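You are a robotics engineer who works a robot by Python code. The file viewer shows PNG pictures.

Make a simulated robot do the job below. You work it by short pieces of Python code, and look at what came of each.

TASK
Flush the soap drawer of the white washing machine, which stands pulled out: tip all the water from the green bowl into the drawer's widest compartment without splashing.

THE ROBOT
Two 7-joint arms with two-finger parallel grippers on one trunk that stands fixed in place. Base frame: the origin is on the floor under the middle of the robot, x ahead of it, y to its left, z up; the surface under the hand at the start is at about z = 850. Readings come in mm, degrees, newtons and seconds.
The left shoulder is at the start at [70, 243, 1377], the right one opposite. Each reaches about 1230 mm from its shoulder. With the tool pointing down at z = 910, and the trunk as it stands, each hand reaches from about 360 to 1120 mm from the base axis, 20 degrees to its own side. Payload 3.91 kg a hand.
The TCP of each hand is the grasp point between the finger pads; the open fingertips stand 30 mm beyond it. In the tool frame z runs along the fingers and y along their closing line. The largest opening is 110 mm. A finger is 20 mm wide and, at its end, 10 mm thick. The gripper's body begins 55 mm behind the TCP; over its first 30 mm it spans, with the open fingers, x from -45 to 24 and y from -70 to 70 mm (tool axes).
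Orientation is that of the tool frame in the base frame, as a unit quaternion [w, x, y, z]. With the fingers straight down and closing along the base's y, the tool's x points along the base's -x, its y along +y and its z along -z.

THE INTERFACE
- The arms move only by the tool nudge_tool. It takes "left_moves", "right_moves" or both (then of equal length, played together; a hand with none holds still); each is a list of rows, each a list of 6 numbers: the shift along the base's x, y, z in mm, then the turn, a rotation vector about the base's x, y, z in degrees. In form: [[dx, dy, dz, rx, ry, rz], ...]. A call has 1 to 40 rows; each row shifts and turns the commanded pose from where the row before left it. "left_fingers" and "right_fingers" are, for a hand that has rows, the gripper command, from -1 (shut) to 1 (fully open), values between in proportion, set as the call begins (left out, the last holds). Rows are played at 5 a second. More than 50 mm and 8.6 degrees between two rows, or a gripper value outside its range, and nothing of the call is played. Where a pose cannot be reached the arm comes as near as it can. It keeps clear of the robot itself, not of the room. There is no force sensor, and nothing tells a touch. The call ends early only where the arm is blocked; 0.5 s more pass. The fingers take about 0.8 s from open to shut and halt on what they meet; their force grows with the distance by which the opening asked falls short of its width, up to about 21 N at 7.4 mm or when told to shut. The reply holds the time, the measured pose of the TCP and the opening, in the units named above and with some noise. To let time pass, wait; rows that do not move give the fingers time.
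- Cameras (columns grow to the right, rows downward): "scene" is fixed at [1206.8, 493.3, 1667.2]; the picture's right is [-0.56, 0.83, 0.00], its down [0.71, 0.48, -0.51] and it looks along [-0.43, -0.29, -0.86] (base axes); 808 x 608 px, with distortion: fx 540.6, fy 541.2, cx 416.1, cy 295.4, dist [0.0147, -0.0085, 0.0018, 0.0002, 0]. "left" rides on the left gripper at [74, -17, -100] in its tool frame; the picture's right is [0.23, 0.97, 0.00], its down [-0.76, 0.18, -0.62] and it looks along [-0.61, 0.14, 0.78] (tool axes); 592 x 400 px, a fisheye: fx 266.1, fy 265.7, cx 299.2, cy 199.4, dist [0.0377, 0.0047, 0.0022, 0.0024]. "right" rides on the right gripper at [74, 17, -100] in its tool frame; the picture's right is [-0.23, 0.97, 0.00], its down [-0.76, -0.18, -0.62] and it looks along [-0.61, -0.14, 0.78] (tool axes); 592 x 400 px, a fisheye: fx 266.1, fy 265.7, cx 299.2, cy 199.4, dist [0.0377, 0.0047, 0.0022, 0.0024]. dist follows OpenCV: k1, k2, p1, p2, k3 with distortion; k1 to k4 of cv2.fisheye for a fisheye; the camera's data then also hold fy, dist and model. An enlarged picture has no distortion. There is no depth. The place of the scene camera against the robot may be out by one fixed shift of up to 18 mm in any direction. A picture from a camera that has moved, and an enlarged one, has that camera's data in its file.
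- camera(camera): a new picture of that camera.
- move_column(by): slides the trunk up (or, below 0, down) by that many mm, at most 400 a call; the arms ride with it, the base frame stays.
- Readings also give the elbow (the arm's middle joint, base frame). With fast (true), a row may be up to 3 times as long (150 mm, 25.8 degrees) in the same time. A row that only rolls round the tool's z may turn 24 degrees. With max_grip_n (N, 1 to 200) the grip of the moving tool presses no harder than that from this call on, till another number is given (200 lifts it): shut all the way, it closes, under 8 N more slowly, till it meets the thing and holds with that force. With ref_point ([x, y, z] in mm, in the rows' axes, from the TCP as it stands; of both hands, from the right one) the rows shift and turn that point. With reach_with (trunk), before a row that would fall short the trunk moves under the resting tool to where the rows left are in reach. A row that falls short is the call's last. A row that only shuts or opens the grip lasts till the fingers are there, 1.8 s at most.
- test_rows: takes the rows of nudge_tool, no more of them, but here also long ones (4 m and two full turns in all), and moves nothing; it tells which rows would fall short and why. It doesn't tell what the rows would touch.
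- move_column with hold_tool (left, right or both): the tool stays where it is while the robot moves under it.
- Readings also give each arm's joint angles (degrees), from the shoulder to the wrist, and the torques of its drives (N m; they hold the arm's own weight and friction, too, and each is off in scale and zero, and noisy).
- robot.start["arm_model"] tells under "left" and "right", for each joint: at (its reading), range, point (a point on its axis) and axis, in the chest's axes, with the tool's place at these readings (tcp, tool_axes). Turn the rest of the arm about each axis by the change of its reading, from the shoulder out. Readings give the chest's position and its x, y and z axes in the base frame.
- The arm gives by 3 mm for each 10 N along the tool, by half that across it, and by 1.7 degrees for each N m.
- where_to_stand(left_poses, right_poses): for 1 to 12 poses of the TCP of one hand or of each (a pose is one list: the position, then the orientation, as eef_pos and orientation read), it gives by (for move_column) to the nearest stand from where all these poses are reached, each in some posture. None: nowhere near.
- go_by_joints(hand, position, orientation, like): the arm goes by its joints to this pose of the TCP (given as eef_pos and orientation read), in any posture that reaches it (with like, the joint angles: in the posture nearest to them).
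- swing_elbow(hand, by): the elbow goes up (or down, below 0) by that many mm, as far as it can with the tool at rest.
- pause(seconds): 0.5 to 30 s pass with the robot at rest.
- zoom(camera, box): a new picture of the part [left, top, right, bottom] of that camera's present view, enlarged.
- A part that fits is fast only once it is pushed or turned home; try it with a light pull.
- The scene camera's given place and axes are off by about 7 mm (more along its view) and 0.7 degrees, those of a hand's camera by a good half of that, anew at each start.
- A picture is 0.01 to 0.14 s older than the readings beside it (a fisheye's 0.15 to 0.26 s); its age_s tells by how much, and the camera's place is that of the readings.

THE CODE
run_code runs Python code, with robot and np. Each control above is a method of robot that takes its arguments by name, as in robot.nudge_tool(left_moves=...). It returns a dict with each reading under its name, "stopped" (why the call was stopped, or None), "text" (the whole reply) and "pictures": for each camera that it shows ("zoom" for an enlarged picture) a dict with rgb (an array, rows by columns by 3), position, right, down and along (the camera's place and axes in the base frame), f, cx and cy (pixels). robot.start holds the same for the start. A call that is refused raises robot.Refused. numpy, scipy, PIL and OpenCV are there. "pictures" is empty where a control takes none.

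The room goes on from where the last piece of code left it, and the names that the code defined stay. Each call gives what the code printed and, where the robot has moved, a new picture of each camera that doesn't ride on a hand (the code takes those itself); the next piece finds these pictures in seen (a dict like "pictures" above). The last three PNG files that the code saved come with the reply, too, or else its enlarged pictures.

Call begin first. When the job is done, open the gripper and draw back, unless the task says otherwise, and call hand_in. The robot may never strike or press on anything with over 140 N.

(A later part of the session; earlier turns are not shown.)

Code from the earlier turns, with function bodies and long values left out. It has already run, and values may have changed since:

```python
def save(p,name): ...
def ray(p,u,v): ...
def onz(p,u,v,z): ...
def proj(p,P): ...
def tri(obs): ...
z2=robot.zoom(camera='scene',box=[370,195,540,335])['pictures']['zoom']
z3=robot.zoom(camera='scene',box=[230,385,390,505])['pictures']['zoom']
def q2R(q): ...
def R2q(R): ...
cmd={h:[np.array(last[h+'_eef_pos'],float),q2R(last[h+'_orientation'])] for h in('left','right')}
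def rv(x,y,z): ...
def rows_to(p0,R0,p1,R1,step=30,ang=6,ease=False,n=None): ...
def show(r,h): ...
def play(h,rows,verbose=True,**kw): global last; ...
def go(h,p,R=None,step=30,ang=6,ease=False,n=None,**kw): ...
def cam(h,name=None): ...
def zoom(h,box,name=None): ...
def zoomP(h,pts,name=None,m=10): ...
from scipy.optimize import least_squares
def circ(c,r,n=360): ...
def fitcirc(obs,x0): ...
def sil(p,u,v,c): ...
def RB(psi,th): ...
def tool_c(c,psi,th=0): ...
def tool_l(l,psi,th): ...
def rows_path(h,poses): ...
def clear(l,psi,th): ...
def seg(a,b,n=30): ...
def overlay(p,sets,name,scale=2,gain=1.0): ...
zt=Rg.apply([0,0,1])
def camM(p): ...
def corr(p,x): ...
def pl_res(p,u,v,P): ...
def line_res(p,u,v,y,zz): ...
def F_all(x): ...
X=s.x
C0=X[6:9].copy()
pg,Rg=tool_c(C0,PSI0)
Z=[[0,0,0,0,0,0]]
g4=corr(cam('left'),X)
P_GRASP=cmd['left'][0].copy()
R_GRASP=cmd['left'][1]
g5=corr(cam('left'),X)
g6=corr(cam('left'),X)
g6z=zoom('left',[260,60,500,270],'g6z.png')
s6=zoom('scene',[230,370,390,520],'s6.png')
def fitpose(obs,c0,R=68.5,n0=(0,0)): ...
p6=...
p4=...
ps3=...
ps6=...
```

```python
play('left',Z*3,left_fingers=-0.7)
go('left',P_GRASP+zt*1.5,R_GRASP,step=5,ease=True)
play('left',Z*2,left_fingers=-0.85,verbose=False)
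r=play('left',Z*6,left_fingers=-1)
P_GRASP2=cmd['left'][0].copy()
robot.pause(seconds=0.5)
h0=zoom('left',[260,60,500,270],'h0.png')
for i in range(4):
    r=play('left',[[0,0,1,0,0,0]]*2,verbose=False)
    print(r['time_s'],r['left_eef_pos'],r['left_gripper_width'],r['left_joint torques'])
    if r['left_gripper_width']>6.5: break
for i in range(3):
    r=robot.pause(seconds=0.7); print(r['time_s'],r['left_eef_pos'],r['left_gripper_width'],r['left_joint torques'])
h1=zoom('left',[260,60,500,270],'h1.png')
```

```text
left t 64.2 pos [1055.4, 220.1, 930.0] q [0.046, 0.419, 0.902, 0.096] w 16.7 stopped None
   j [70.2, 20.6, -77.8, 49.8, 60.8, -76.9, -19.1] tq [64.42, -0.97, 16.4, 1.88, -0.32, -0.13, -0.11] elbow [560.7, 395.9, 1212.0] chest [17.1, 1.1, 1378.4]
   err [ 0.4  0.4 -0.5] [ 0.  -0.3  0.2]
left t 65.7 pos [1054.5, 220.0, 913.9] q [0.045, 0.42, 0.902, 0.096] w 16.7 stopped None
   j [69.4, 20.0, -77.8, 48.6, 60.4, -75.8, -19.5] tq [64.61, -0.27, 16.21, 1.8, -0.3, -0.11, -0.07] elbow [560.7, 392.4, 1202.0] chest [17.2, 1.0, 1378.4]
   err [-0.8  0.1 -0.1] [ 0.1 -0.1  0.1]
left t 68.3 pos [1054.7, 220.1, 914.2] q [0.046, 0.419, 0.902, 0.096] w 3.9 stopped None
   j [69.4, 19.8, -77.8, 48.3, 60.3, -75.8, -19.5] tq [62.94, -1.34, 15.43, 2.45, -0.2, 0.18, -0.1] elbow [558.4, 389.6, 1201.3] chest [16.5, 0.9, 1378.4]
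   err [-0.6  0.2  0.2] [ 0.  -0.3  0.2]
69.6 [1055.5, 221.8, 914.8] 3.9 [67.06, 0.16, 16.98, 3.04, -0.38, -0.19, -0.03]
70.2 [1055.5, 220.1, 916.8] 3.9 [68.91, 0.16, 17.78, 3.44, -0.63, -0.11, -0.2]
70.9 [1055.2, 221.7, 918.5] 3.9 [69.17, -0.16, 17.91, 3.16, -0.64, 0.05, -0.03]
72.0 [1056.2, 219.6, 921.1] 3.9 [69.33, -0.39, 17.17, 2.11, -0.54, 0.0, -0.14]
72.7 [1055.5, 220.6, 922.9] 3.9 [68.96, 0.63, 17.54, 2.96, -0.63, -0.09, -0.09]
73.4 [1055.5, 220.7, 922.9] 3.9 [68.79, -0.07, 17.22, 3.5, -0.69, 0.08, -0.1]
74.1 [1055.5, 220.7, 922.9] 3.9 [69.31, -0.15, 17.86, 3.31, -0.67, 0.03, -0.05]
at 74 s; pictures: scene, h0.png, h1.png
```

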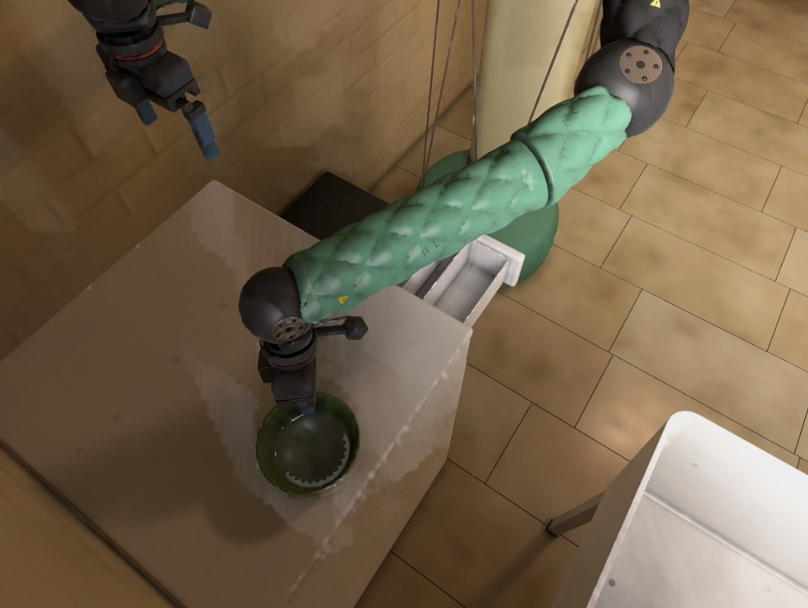

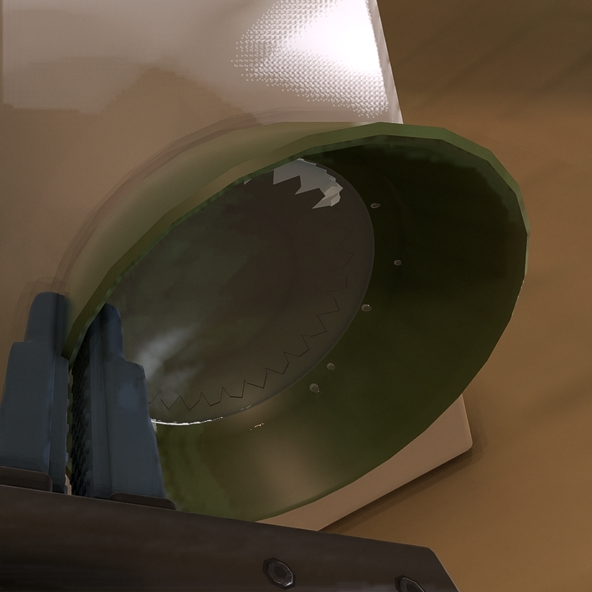

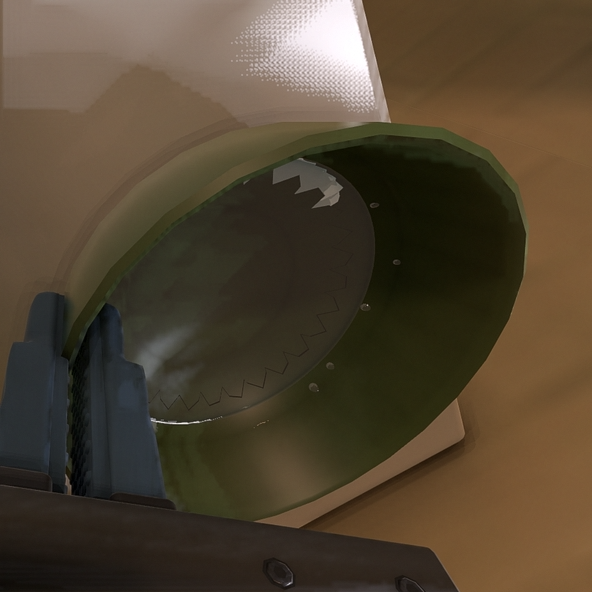

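```python
for i in range(2):
    r=play('left',[[0,0,1.7,0,0,0]]*3,verbose=False)
    print(r['time_s'],r['left_eef_pos'],r['left_gripper_width'])
for i in range(4):
    r=robot.pause(seconds=1); print(r['time_s'],r['left_eef_pos'],r['left_gripper_width'])
h2=zoom('left',[260,60,500,270],'h2.png')
ph=[(68,352),(105,278),(165,212),(235,163),(305,134),(378,122),(440,126),(490,149),(517,185),(526,240),(521,290),(490,355),(440,420),(375,472),(300,510)]
xx,ff=fitpose([(corr(h2,X),ph)],C0+[0,0,18]); print(xx,ff)
pt,Rt=np.array(r['left_eef_pos']),q2R(r['left_orientation'])
overlay(corr(h2,X),[(xx[:3]+rv(xx[3],xx[4],0).apply(circ([0,0,0],68.5,90)),(255,0,0))],'h2o.png',scale=1.5,gain=1.5)
```

```text
74.8 [1055.3, 220.5, 926.3] 3.9
75.8 [1055.9, 221.3, 931.4] 3.9
76.8 [1056.0, 221.4, 931.2] 3.9
77.8 [1056.0, 221.3, 931.2] 3.9
78.8 [1056.0, 221.3, 931.2] 3.9
79.8 [1056.0, 221.3, 931.2] 3.9
[1102.6  265.7  930.5   -1.2   -1.7] [-0.1  0.1  0.2  0.1 -0.2 -0.4  0.   0.4  0.2 -0.4  0.1 -0.3  0.2  0.1
 -0.1]
at 80 s; pictures: scene, h2.png, h2o.png
```

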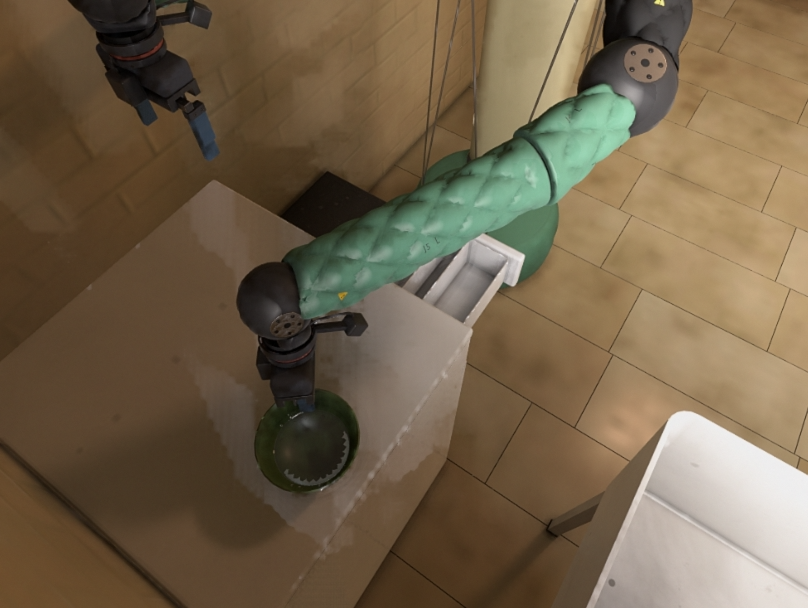

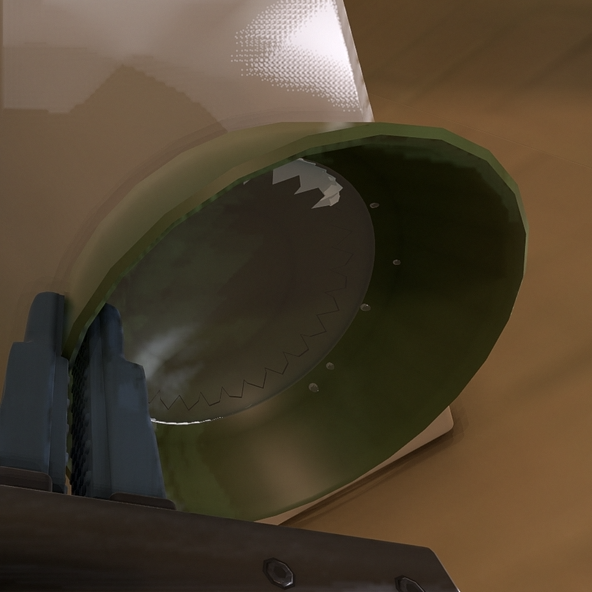

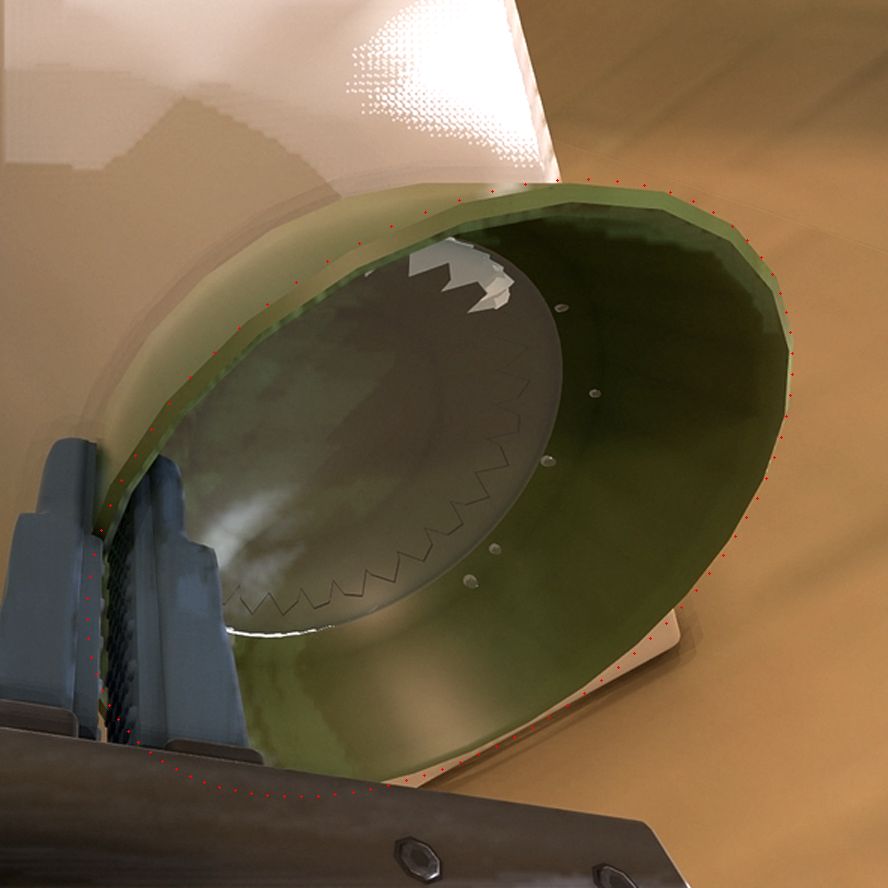

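```python
PSIG=43.6
R_BT=RB(PSIG,0).inv()*Rt
p_BT=np.array([-66.0,0,0.5])
LIP=np.array([67.0,0,0])
def bowl_now(r):
    p,R=np.array(r['left_eef_pos']),q2R(r['left_orientation']); Rb=R*R_BT.inv(); c=p-Rb.apply(p_BT)
    return c,Rb,c+Rb.apply(LIP)
def rep(r):
    c,Rb,l=bowl_now(r); print('t',r['time_s'],'centre',c,'lip',l,'zyx',Rb.as_euler('ZYX',degrees=True),'tilt',round(np.degrees(np.arccos(Rb.apply([0,0,1])[2])),1),'w',r['left_gripper_width'],r['stopped'])
rep(r)
c0=bowl_now(r)[0]
def ss(n): 
    t=np.linspace(0,1,n+1)[1:]; return (1-np.cos(np.pi*t))/2
c1=np.array([900,235,938.])
poses=[tool_c(c0+(c1-c0)*s+[0,0,4*np.sin(np.pi*s)],PSIG+(115-PSIG)*s) for s in ss(38)]
r=play('left',rows_path('left',poses)); rep(r)
r=robot.pause(seconds=0.7); rep(r)
h3=zoom('left',[260,60,500,270],'h3.png')
# volume against tilt
zs=np.arange(-62,0,.5); 
def rin(z): return np.interp(z,[-62,-34,0],[28,57,65.5])
g=np.arange(-66,66,1.); GX,GY,GZ=np.meshgrid(g,g,zs,indexing='ij'); ins=np.hypot(GX,GY)<rin(GZ); PX,PZ=GX[ins],GZ[ins]
print('V at -37,-34',(PZ<-37).sum()*.5e-3,(PZ<-34).sum()*.5e-3)
for th in range(30,85,5):
    t=np.radians(th); print(th,round(((-(PX-65.5)*np.sin(t)+PZ*np.cos(t))<0).sum()*.5e-3),end='; ')
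```

```text
code21:10: RuntimeWarning: invalid value encountered in arccos
  c,Rb,l=bowl_now(r); print('t',r['time_s'],'centre',c,'lip',l,'zyx',Rb.as_euler('ZYX',degrees=True),'tilt',round(np.degrees(np.arccos(Rb.apply([0,0,1])[2])),1),'w',r['left_gripper_width'],r['stopped'])
t 79.8 centre [1103.8  266.8  930.7] lip [1152.3  313.   930.7] zyx [43.6  0.   0. ] tilt nan w 3.9 None
left t 87.8 pos [929.3, 175.7, 936.8] q [-0.016, -0.186, 0.977, 0.103] w 3.9 stopped None
   j [64.1, 25.0, -71.1, 69.6, 59.2, -98.2, 62.1] tq [62.53, 0.29, 20.46, 4.55, -0.25, -0.74, -0.12] elbow [531.3, 437.0, 1167.2] chest [17.6, 1.0, 1375.9]
   err [ 1.4  0.5 -1.7] [ 0. -0. -0.]
t 87.8 centre [901.4 235.5 936.3] lip [873.1 296.3 936.3] zyx [115.  -0.  -0.] tilt 0.0 w 3.9 None
t 88.5 centre [901.5 235.4 936.5] lip [873.2 296.2 936.5] zyx [115.  -0.  -0.] tilt 0.0 w 3.9 None
V at -37,-34 134.419 163.126
30 176; 35 131; 40 93; 45 64; 50 41; 55 24; 60 12; 65 5; 70 2; 75 0; 80 0;
at 88 s; pictures: scene, h3.png
```

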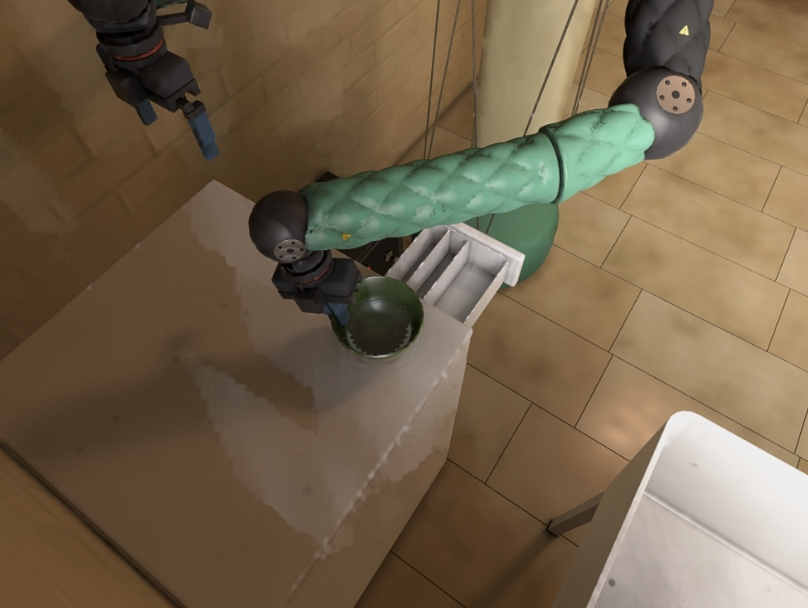

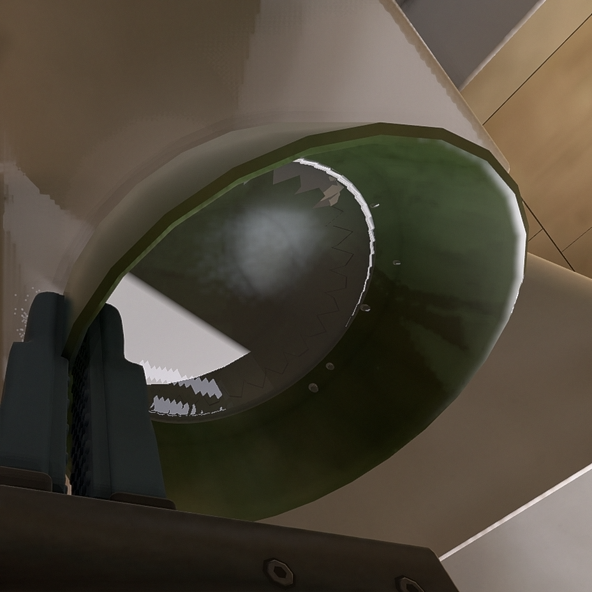

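```python
pz=np.linspace(0,-66,23); prof=[(np.interp(k,[-66,-37,0],[32,60.5,68.5]),k) for k in pz]+[(20,-66),(10,-66),(0,-66)]
BP=np.vstack([circ([0,0,zz],r_,90) for r_,zz in prof])
boxes={'machine':([795,-255,0],[1400,348,850]),'panel':([592,125,720],[616,345,826]),'div2':([616,234,740],[800,238,813]),'div1':([616,190,740],[800,194,813]),'wl':([616,321,740],[800,325,813]),'wr':([616,144,740],[800,148,813])}
def mc(l,psi,th):
    P=np.array(l)+RB(psi,th).apply(BP-LIP)
    return min(np.linalg.norm(np.maximum(0,np.maximum(np.array(a)-P,P-np.array(b))),axis=1).min() for a,b in boxes.values())
for psi,lx,ly in [(135,680,272),(145,675,275),(155,670,277),(165,666,278),(180,664,279)]:
    out=[]
    for th in (0,10,20,25,30,35,40,45,50,60,70,80,90,100):
        zl=930
        while zl>800 and mc([lx,ly,zl-1],psi,th)>=8: zl-=1
        out.append(zl)
    print(psi,lx,ly,out,clear([lx,ly,out[4]],psi,30))
```

```text
135 680 272 [891, 880, 872, 866, 860, 854, 848, 843, 839, 833, 827, 821, 814, 810] {'machine': 17, 'panel': 58, 'div2': 8, 'div1': 16, 'wl': 53, 'wr': 43}
145 675 275 [894, 880, 871, 866, 861, 855, 850, 843, 838, 832, 825, 819, 812, 808] {'machine': 15, 'panel': 59, 'div2': 8, 'div1': 21, 'wl': 44, 'wr': 54}
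155 670 277 [895, 880, 870, 865, 860, 854, 849, 843, 836, 830, 823, 817, 811, 809] {'machine': 13, 'panel': 58, 'div2': 8, 'div1': 27, 'wl': 35, 'wr': 63}
165 666 278 [895, 880, 868, 863, 857, 851, 845, 839, 834, 827, 821, 814, 811, 811] {'machine': 12, 'panel': 56, 'div2': 8, 'div1': 34, 'wl': 27, 'wr': 68}
180 664 279 [895, 880, 864, 855, 845, 840, 836, 833, 829, 822, 815, 811, 811, 811] {'machine': 9, 'panel': 50, 'div2': 8, 'div1': 37, 'wl': 9, 'wr': 77}
at 88 s; pictures: none, as the robot has not moved
```

```python
PS=145; LX,LY=675,274
def zl(th): return float(np.interp(th,[0,10,20,25,30,35,40,45,50,60,70,80,90,110],[905,889,876,869,863,857,852,846,841,835,829,825,823,823]))
def pp(th): return tool_l([LX,LY,zl(th)],PS,th)
c2=np.array([LX,LY,938.])-RB(PS,0).apply(LIP)
t=robot.test_rows(left_moves=rows_path('left',[tool_c(c2,PS)]+[pp(k) for k in range(0,111,10)])); print(t['text'])
poses=[tool_c(c1+(c2-c1)*s,115+(PS-115)*s) for s in ss(28)]
r=play('left',rows_path('left',poses)); rep(r)
poses=[tool_l([LX,LY,938+(905-938)*s],PS,0) for s in ss(9)]
r=play('left',rows_path('left',poses),verbose=False); rep(r)
poses=[pp(24*s) for s in ss(26)]
r=play('left',rows_path('left',poses)); rep(r)
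r=robot.pause(seconds=1); rep(r)
DM=np.vstack([seg([618,236,812.5],[800,236,812.5]),seg([618,322.4,812.5],[800,322.4,812.5]),seg([618,236,812.5],[618,322.4,812.5],15),seg([796,100,848],[796,345,848])])
def look(r,name):
    c,Rb,l=bowl_now(r); q=corr(cam('left'),X)
    overlay(q,[(DM,(255,0,0)),(c+Rb.apply(circ([0,0,0],68.5,60)),(255,255,0)),(seg(l,[l[0],l[1],748],12),(0,255,255))],name,gain=1.3)
look(r,'k1.png')
k1z=zoom('left',[330,60,590,290],'k1z.png')
k1s=zoom('scene',[370,180,560,350],'k1s.png')
```

```text
every row is in reach
left t 94.5 pos [783.7, 197.6, 937.6] q [-0.043, -0.431, 0.896, 0.099] w 3.9 stopped None
   j [53.8, 35.2, -64.0, 92.3, 62.6, -105.6, 101.0] tq [52.34, 6.12, 21.45, 6.44, -0.01, -0.69, -0.06] elbow [452.3, 525.6, 1117.0] chest [15.6, 1.5, 1376.1]
   err [-0.2 -0.1 -0.9] [ 0.3  0.3 -0.2]
t 94.5 centre [729.8 235.6 937.6] lip [675.  274.3 938.1] zyx [144.8  -0.4  -0.1] tilt 0.4 w 3.9 None
t 96.6 centre [730.1 236.3 904.5] lip [675.3 275.  905. ] zyx [144.8  -0.4  -0.1] tilt 0.4 w 3.9 None
left t 102.4 pos [774.8, 203.9, 923.6] q [0.057, -0.435, 0.895, -0.085] w 3.9 stopped None
   j [46.1, 42.5, -59.2, 102.6, 55.0, -83.2, 102.0] tq [46.24, 9.96, 21.72, 8.34, -0.07, -0.07, -0.09] elbow [385.3, 583.4, 1102.8] chest [15.4, 2.5, 1375.2]
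   err [ 0.4 -0.5 -1.4] [0.1 0.4 0. ]
t 102.4 centre [725.4 238.4 896.7] lip [675.  273.5 869.9] zyx [145.1  23.6   0.2] tilt 23.6 w 3.9 None
t 103.4 centre [725.4 238.3 896.8] lip [675.  273.4 869.9] zyx [145.1  23.7   0.3] tilt 23.7 w 3.9 None
at 103 s; pictures: scene, k1.png, k1z.png, k1s.png
```

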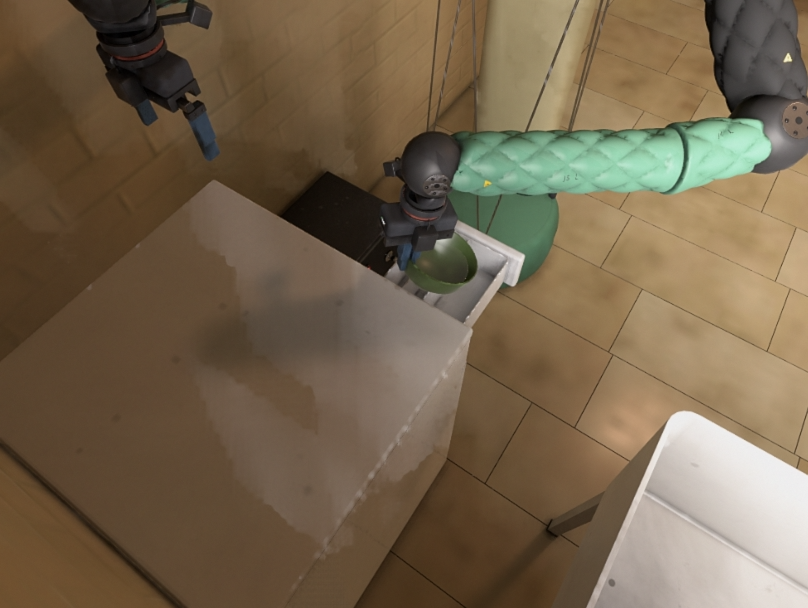

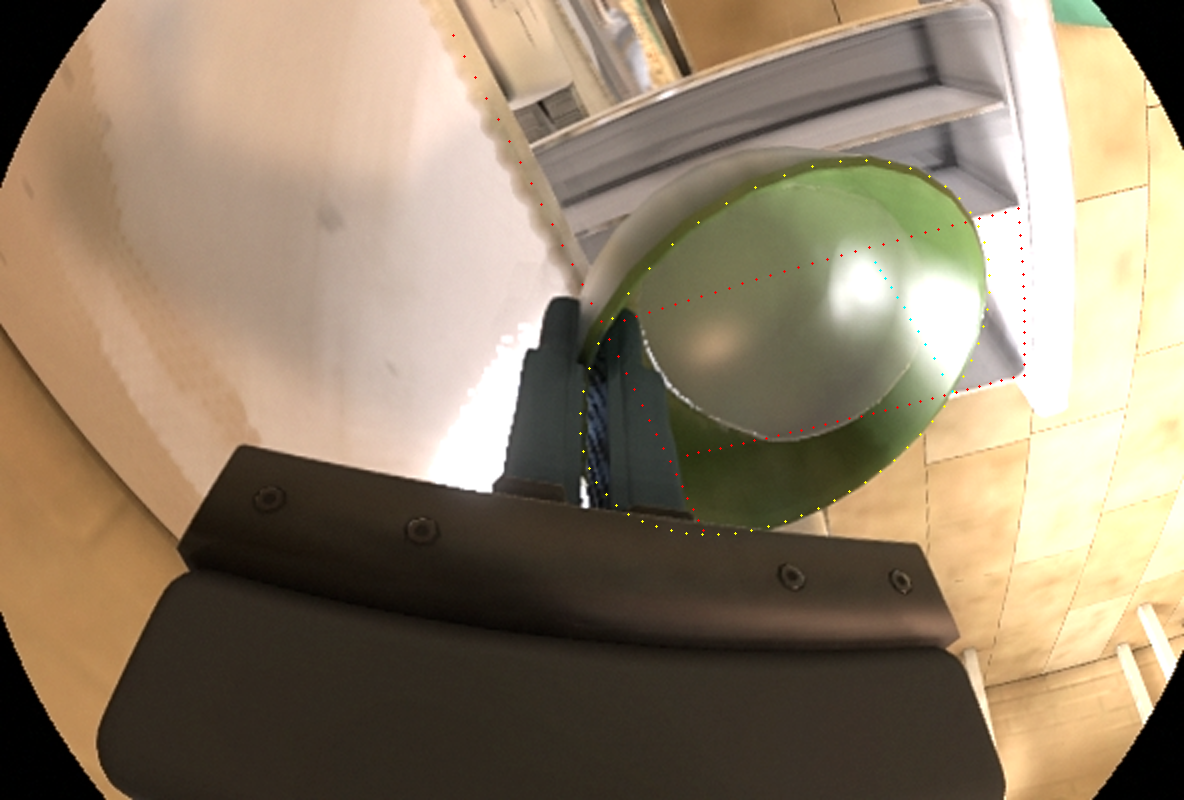

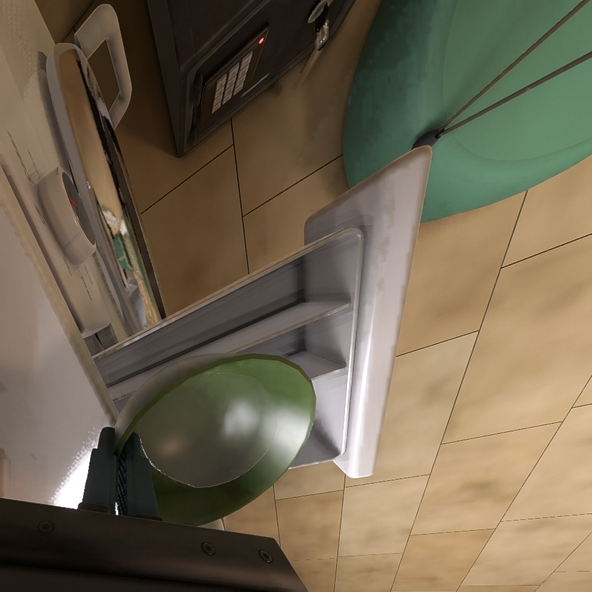

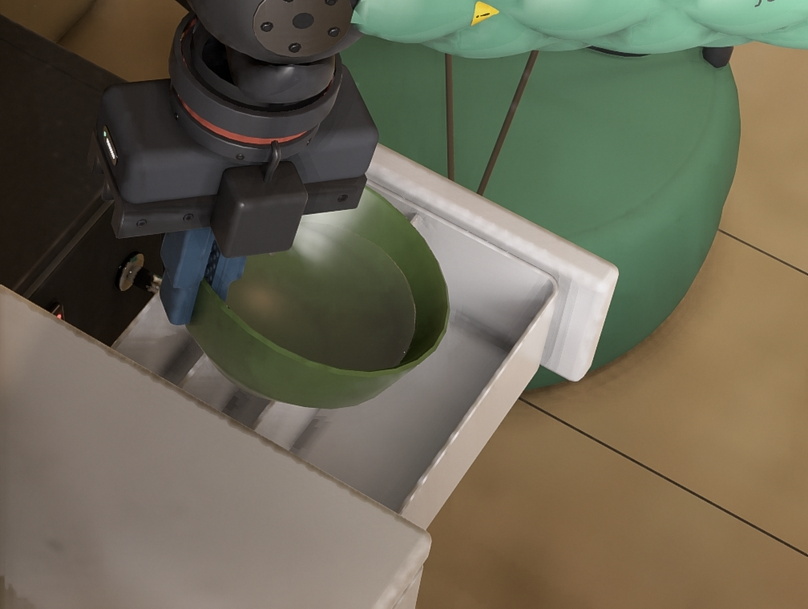

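```python
TH=24
def tilt_to(th1,rate=2.5):
    global TH
    n=int(np.ceil(abs(th1-TH)/(rate*0.2)))
    r=play('left',rows_path('left',[pp(k) for k in np.linspace(TH,th1,n+1)[1:]]),verbose=False); TH=th1; rep(r); return r
r=tilt_to(40)
k2s=zoom('scene',[410,210,530,320],'k2s.png')
k2z=zoom('left',[290,70,500,270],'k2z.png')
```

```text
t 110.0 centre [718.  245.7 895.9] lip [676.  275.6 853.1] zyx [144.6  39.7  -0.4] tilt 39.7 w 3.9 None
at 111 s; pictures: scene, k2s.png, k2z.png
```

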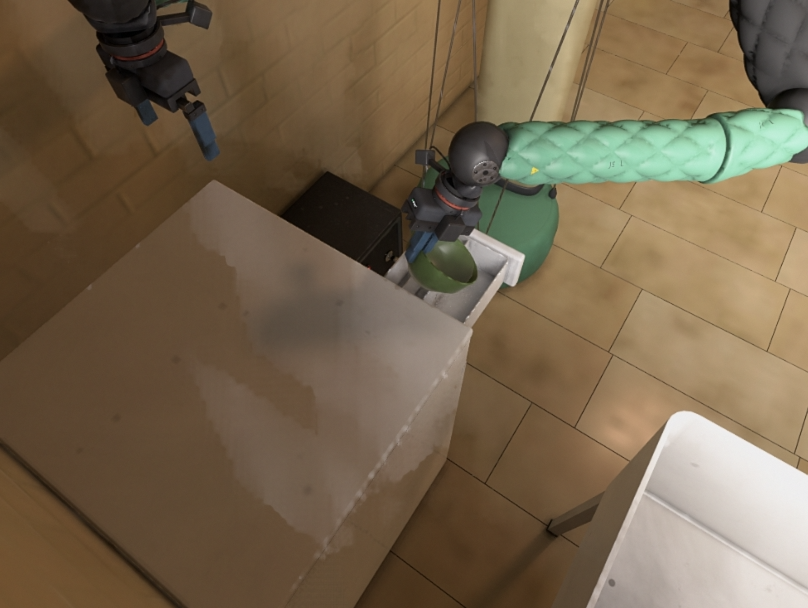

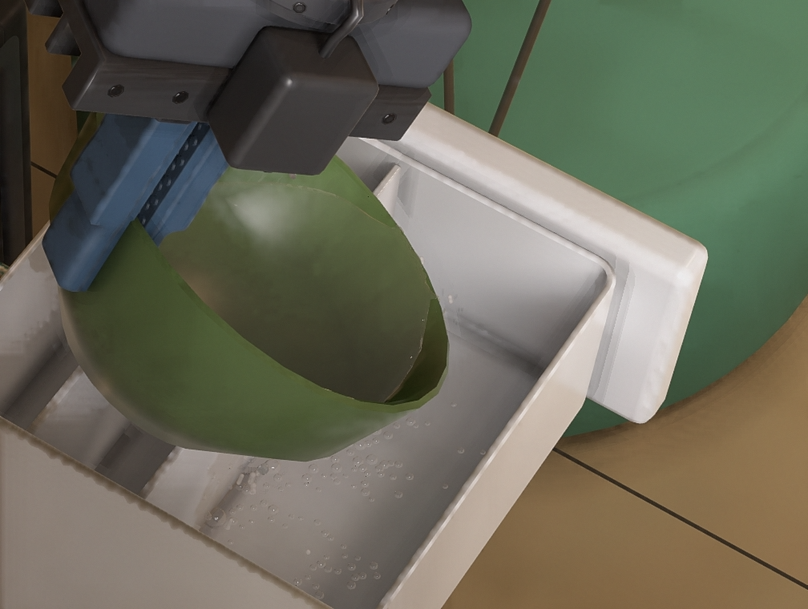

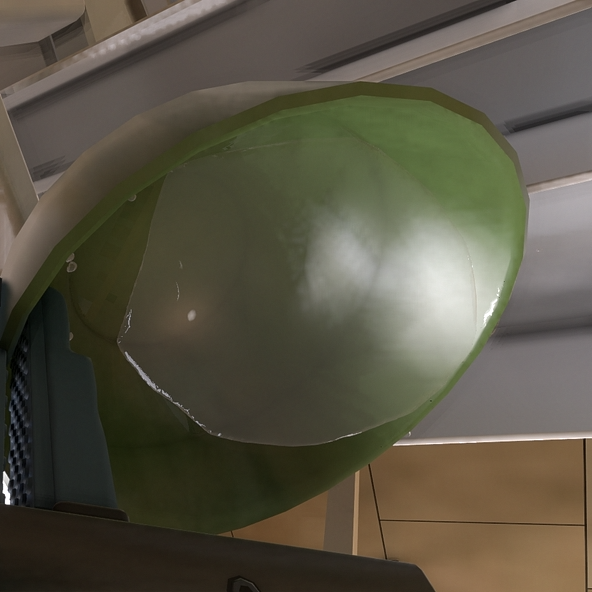

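```python
k3s=zoom('scene',[400,255,500,330],'k3s.png')
# scene camera offset from the divider's front end
o_sc=np.array([618.2,236,812.8])-onz(z2,465,195,812.8); print(o_sc)
for uv in [(218,518),(240,478),(350,575),(400,470),(450,300),(375,465)]: print(uv,onz(k2s,*uv,748)+o_sc)
k3r=zoom('left',[380,90,540,230],'k3r.png')
```

```text
[-1.7 13.5  0. ]
(218, 518) [742.5 242.7 748. ]
(240, 478) [724.2 240.3 748. ]
(350, 575) [736.  293.6 748. ]
(400, 470) [689.4 285.9 748. ]
(450, 300) [616.2 263.3 748. ]
(375, 465) [692.7 277.4 748. ]
at 113 s; pictures: k3s.png, k3r.png
```

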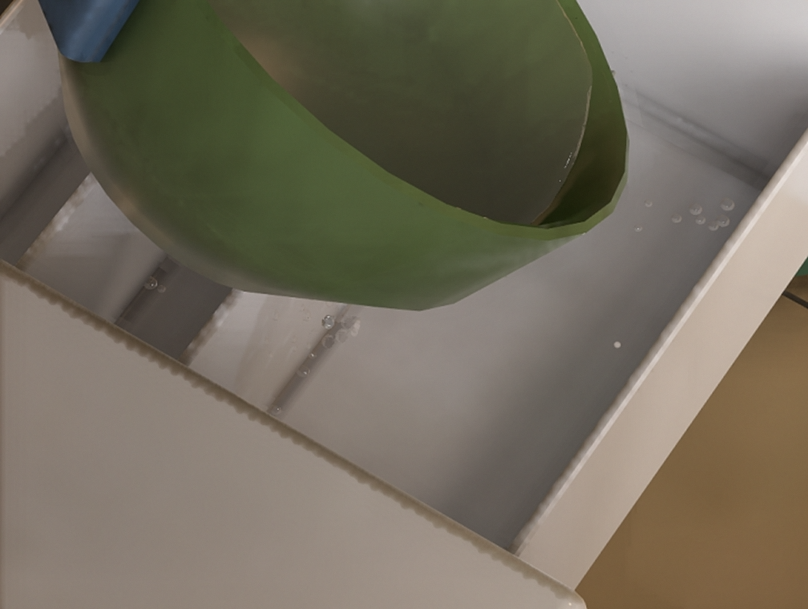

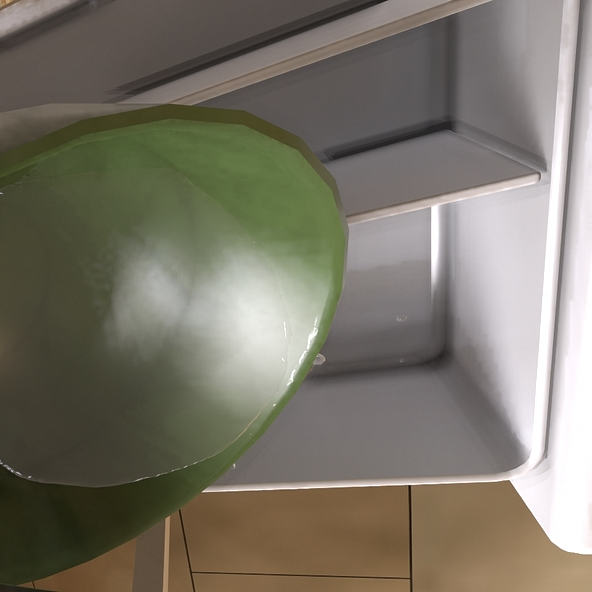

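```python
for psi,lx,ly in [(165,669,283),(172,667,282),(178,666,280)]:
    out=[]
    for th in (36,38,40,45,50,60,70,80,90,100):
        z_=930
        while z_>800 and mc([lx,ly,z_-1],psi,th)>=9: z_-=1
        out.append(z_)
    print(psi,lx,ly,out,clear([lx,ly,852],psi,39))
    poses=[tool_l([lx,ly,853],psi,38)]+[tool_l([lx,ly,zl(k)],psi,k) for k in range(45,111,5)]
    print(robot.test_rows(left_moves=rows_path('left',poses))['text'])
```

```text
165 669 283 [849, 846, 844, 837, 833, 826, 819, 813, 813, 813] {'machine': 14, 'panel': 56, 'div2': 16, 'div1': 42, 'wl': 26, 'wr': 76}
every row is in reach
172 667 282 [844, 842, 839, 835, 832, 824, 817, 813, 813, 813] {'machine': 16, 'panel': 55, 'div2': 19, 'div1': 44, 'wl': 24, 'wr': 80}
every row is in reach
178 666 280 [841, 839, 838, 834, 830, 824, 817, 812, 812, 812] {'machine': 17, 'panel': 55, 'div2': 21, 'div1': 47, 'wl': 23, 'wr': 83}
every row is in reach
at 117 s; pictures: scene
```

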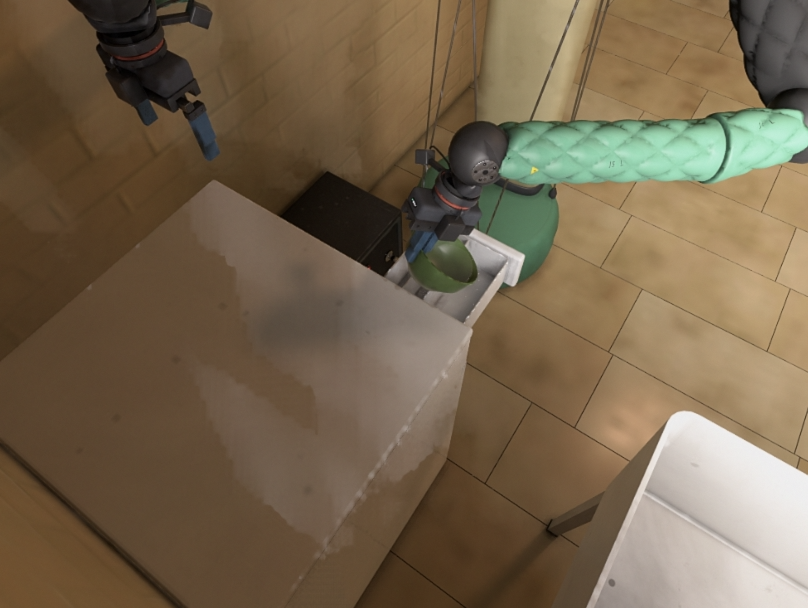

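```python
poses=[tool_l([675,274,852+5*s],145,40-5*s) for s in ss(8)]
poses+=[tool_l([675-8*s,274+6*s,857-5*s],145+31*s,35) for s in ss(26)]
r=play('left',rows_path('left',poses)); rep(r)
PS=176; TH=35
def lipat(th): return [float(np.interp(th,[35,40,50,70],[667,667,672,684])),280,float(np.interp(th,[0,10,20,30,35,38,40,45,50,60,70,80,110],[905,890,875,859,852,847,845,840,836,829,823,820,820]))]
def pp(th): return tool_l(lipat(th),PS,th)
for th in (35,38,40,45,50,60,70,80,90,105): print(th,clear(lipat(th),PS,th))
r=robot.pause(seconds=1); rep(r)
look(r,'k4.png')
k4s=zoom('scene',[395,215,525,335],'k4s.png')
```

```text
left t 126.3 pos [775.5, 272.1, 928.3] q [0.144, -0.649, 0.735, -0.134] w 3.9 stopped None
   j [38.5, 47.0, -52.2, 107.6, 40.8, -79.3, 131.1] tq [41.41, 16.23, 21.23, 8.04, -0.34, 0.1, -0.07] elbow [326.0, 617.9, 1087.4] chest [15.6, 4.1, 1377.1]
   err [ 0.1 -0.3 -0.4] [-0.1  0.4 -0. ]
t 126.3 centre [721.6 275.8 890.4] lip [666.5 279.6 852.4] zyx [176.   34.6   0.2] tilt 34.6 w 3.9 None
35 {'machine': 10, 'panel': 56, 'div2': 16, 'div1': 43, 'wl': 20, 'wr': 79}
38 {'machine': 11, 'panel': 54, 'div2': 15, 'div1': 41, 'wl': 18, 'wr': 79}
40 {'machine': 13, 'panel': 53, 'div2': 15, 'div1': 41, 'wl': 18, 'wr': 79}
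45 {'machine': 15, 'panel': 54, 'div2': 14, 'div1': 41, 'wl': 16, 'wr': 79}
50 {'machine': 18, 'panel': 56, 'div2': 14, 'div1': 41, 'wl': 16, 'wr': 79}
60 {'machine': 23, 'panel': 61, 'div2': 14, 'div1': 42, 'wl': 16, 'wr': 81}
70 {'machine': 27, 'panel': 67, 'div2': 14, 'div1': 43, 'wl': 17, 'wr': 82}
80 {'machine': 36, 'panel': 67, 'div2': 17, 'div1': 45, 'wl': 16, 'wr': 82}
90 {'machine': 45, 'panel': 65, 'div2': 17, 'div1': 45, 'wl': 16, 'wr': 83}
105 {'machine': 60, 'panel': 61, 'div2': 17, 'div1': 45, 'wl': 16, 'wr': 83}
t 127.4 centre [721.4 275.8 890.3] lip [666.5 279.6 852.2] zyx [176.   34.7   0.2] tilt 34.7 w 3.9 None
at 128 s; pictures: scene, k4.png, k4s.png
```

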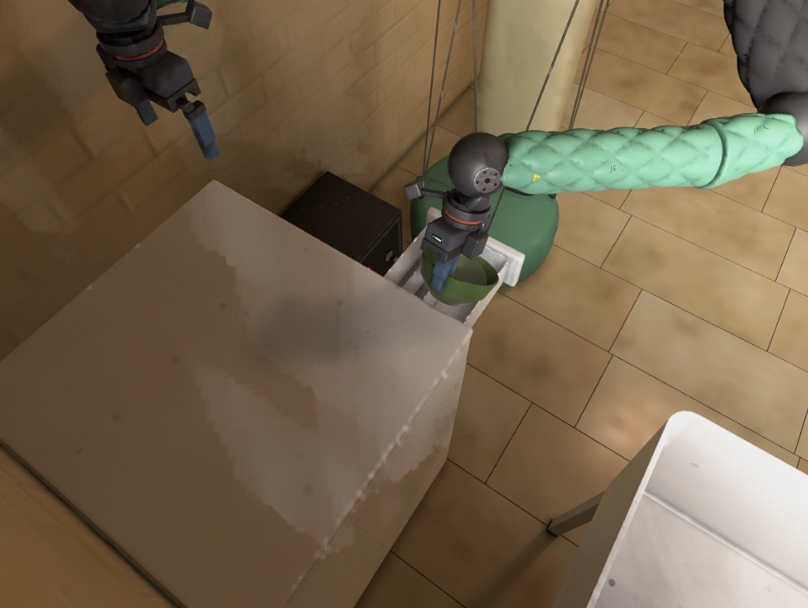

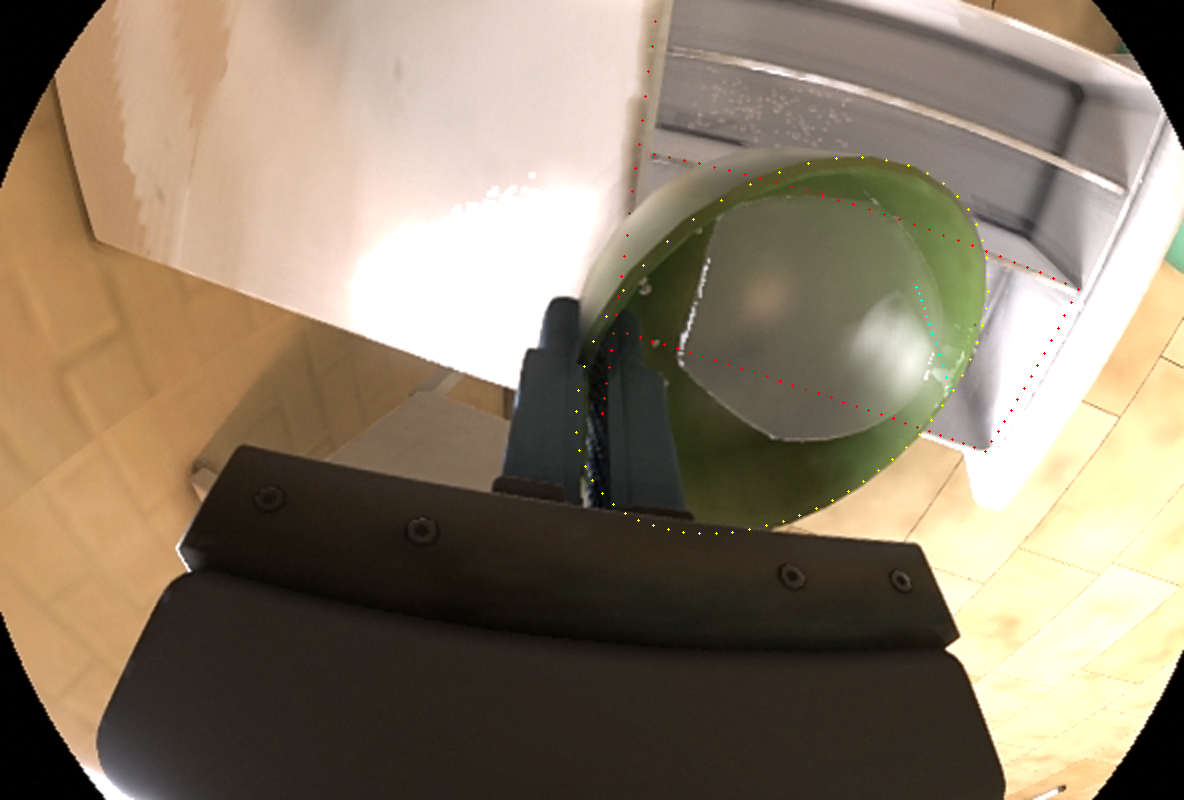

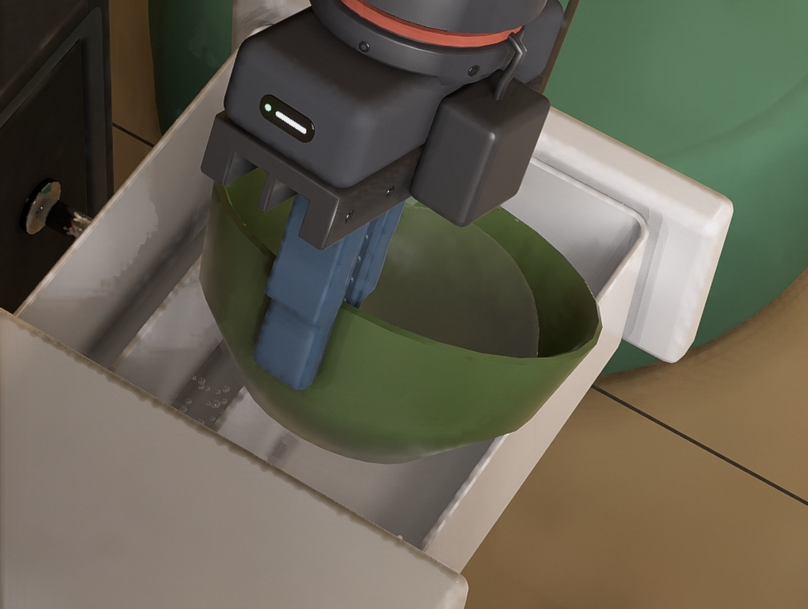

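```python
k5z=zoom('left',[320,10,450,110],'k5z.png')
k5s=zoom('scene',[400,270,460,315],'k5s.png')
k5b=zoom('left',[260,60,500,270],'k5b.png')
```

```text
at 131 s; pictures: k5z.png, k5s.png, k5b.png
```

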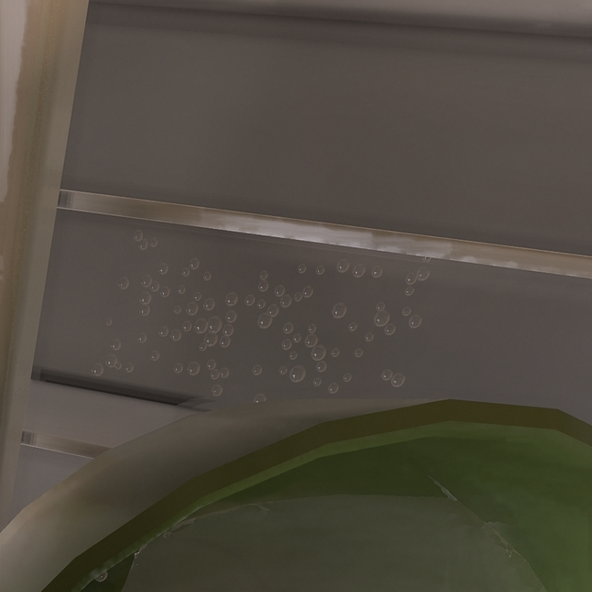

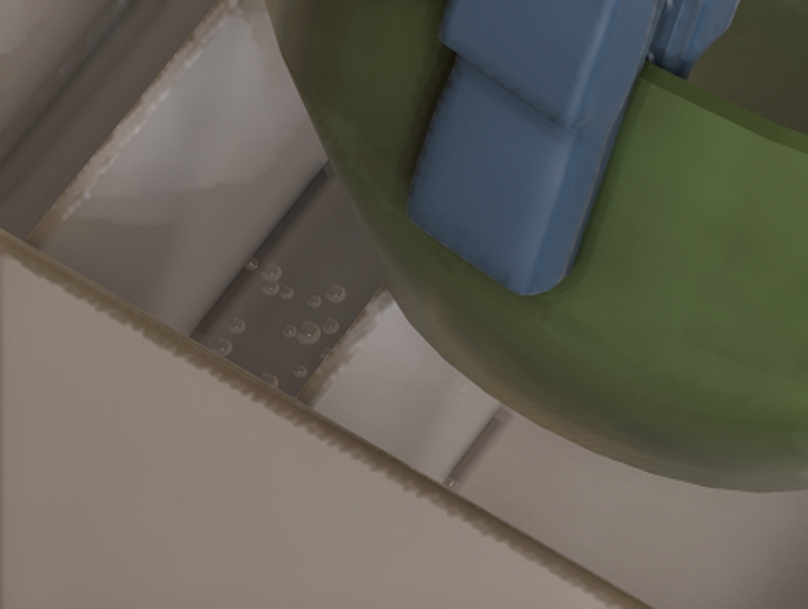

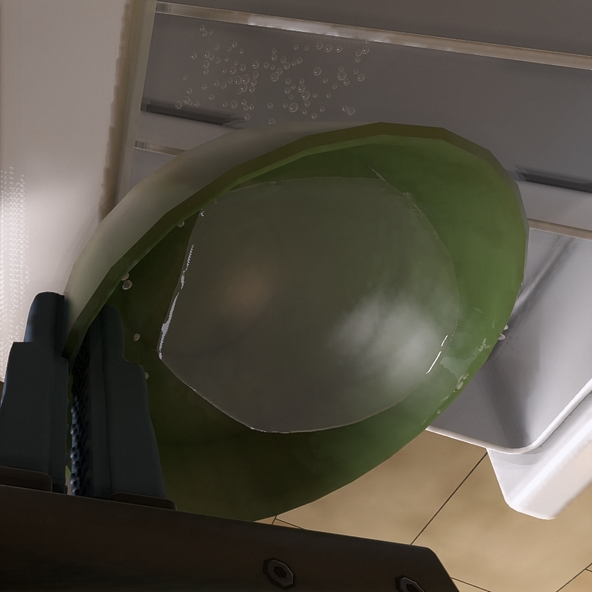

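```python
r=tilt_to(60,rate=3.3)
k6z=zoom('left',[290,40,560,290],'k6z.png')
k6s=zoom('scene',[395,215,525,335],'k6s.png')
show(r,'left')
```

```text
t 139.2 centre [712.4 278.6 888.1] lip [678.7 280.7 830.2] zyx [176.4  59.8   0.3] tilt 59.8 w 3.9 None
left t 139.2 pos [745.1, 276.5, 945.4] q [0.291, -0.608, 0.683, -0.283] w 3.9 stopped None
   j [27.7, 52.0, -49.1, 117.6, 14.9, -62.8, 143.2] tq [34.44, 18.93, 19.68, 9.53, -0.6, 0.43, -0.1] elbow [255.4, 652.7, 1074.1] chest [14.5, 2.3, 1376.5]
   err [1.2 1.1 1. ] [-0.1  0.2  0.1]
at 140 s; pictures: scene, k6z.png, k6s.png
```

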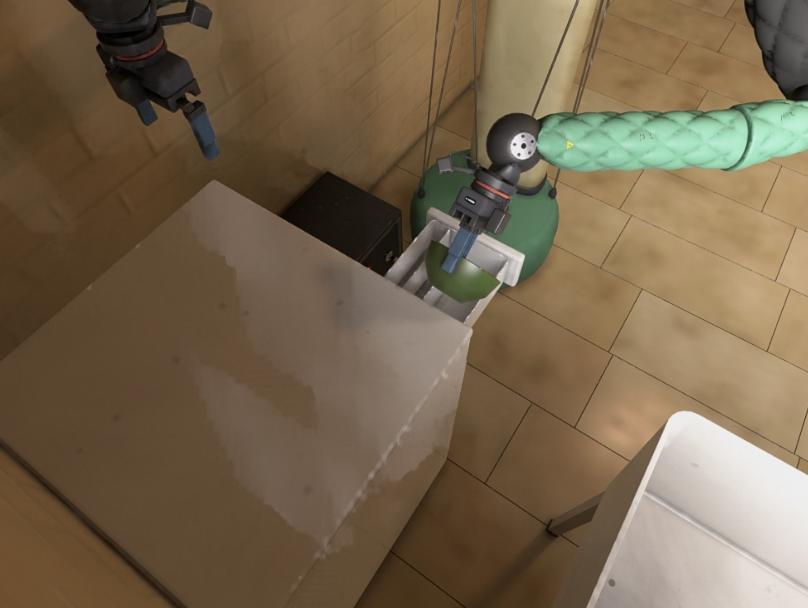

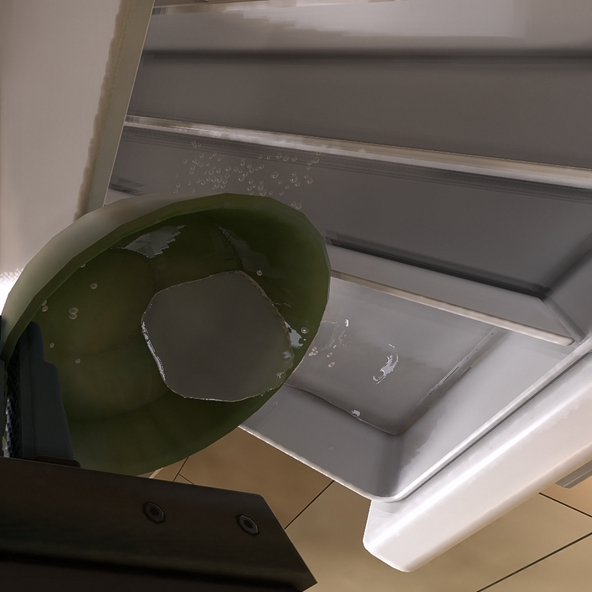

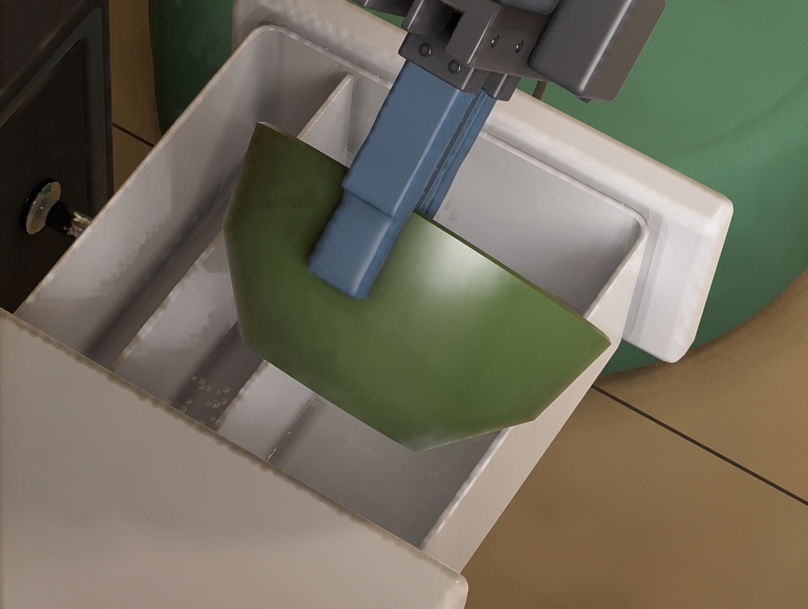

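```python
r=tilt_to(86,rate=3.5); show(r,'left')
t=robot.test_rows(left_moves=rows_path('left',[pp(k) for k in range(90,111,2)])); print(t['text'])
k7z=zoom('left',[290,40,560,290],'k7z.png')
```

```text
t 149.9 centre [688.8 279.8 885.3] lip [684.3 279.7 818.5] zyx [-179.1   86.2    4.9] tilt 86.2 w 3.9 None
left t 149.9 pos [692.7, 279.9, 951.2] q [0.428, -0.532, 0.594, -0.426] w 3.9 stopped None
   j [1.5, 43.4, -28.4, 122.2, -20.5, -44.6, 148.4] tq [21.88, 19.83, 15.14, 12.98, -0.91, 0.48, -0.07] elbow [112.1, 598.7, 970.4] chest [11.5, 3.9, 1377.8]
   err [-0.1  0.5 -1.5] [-0.3 -0.2 -0.1]
every row is in reach
at 150 s; pictures: scene, k7z.png
```

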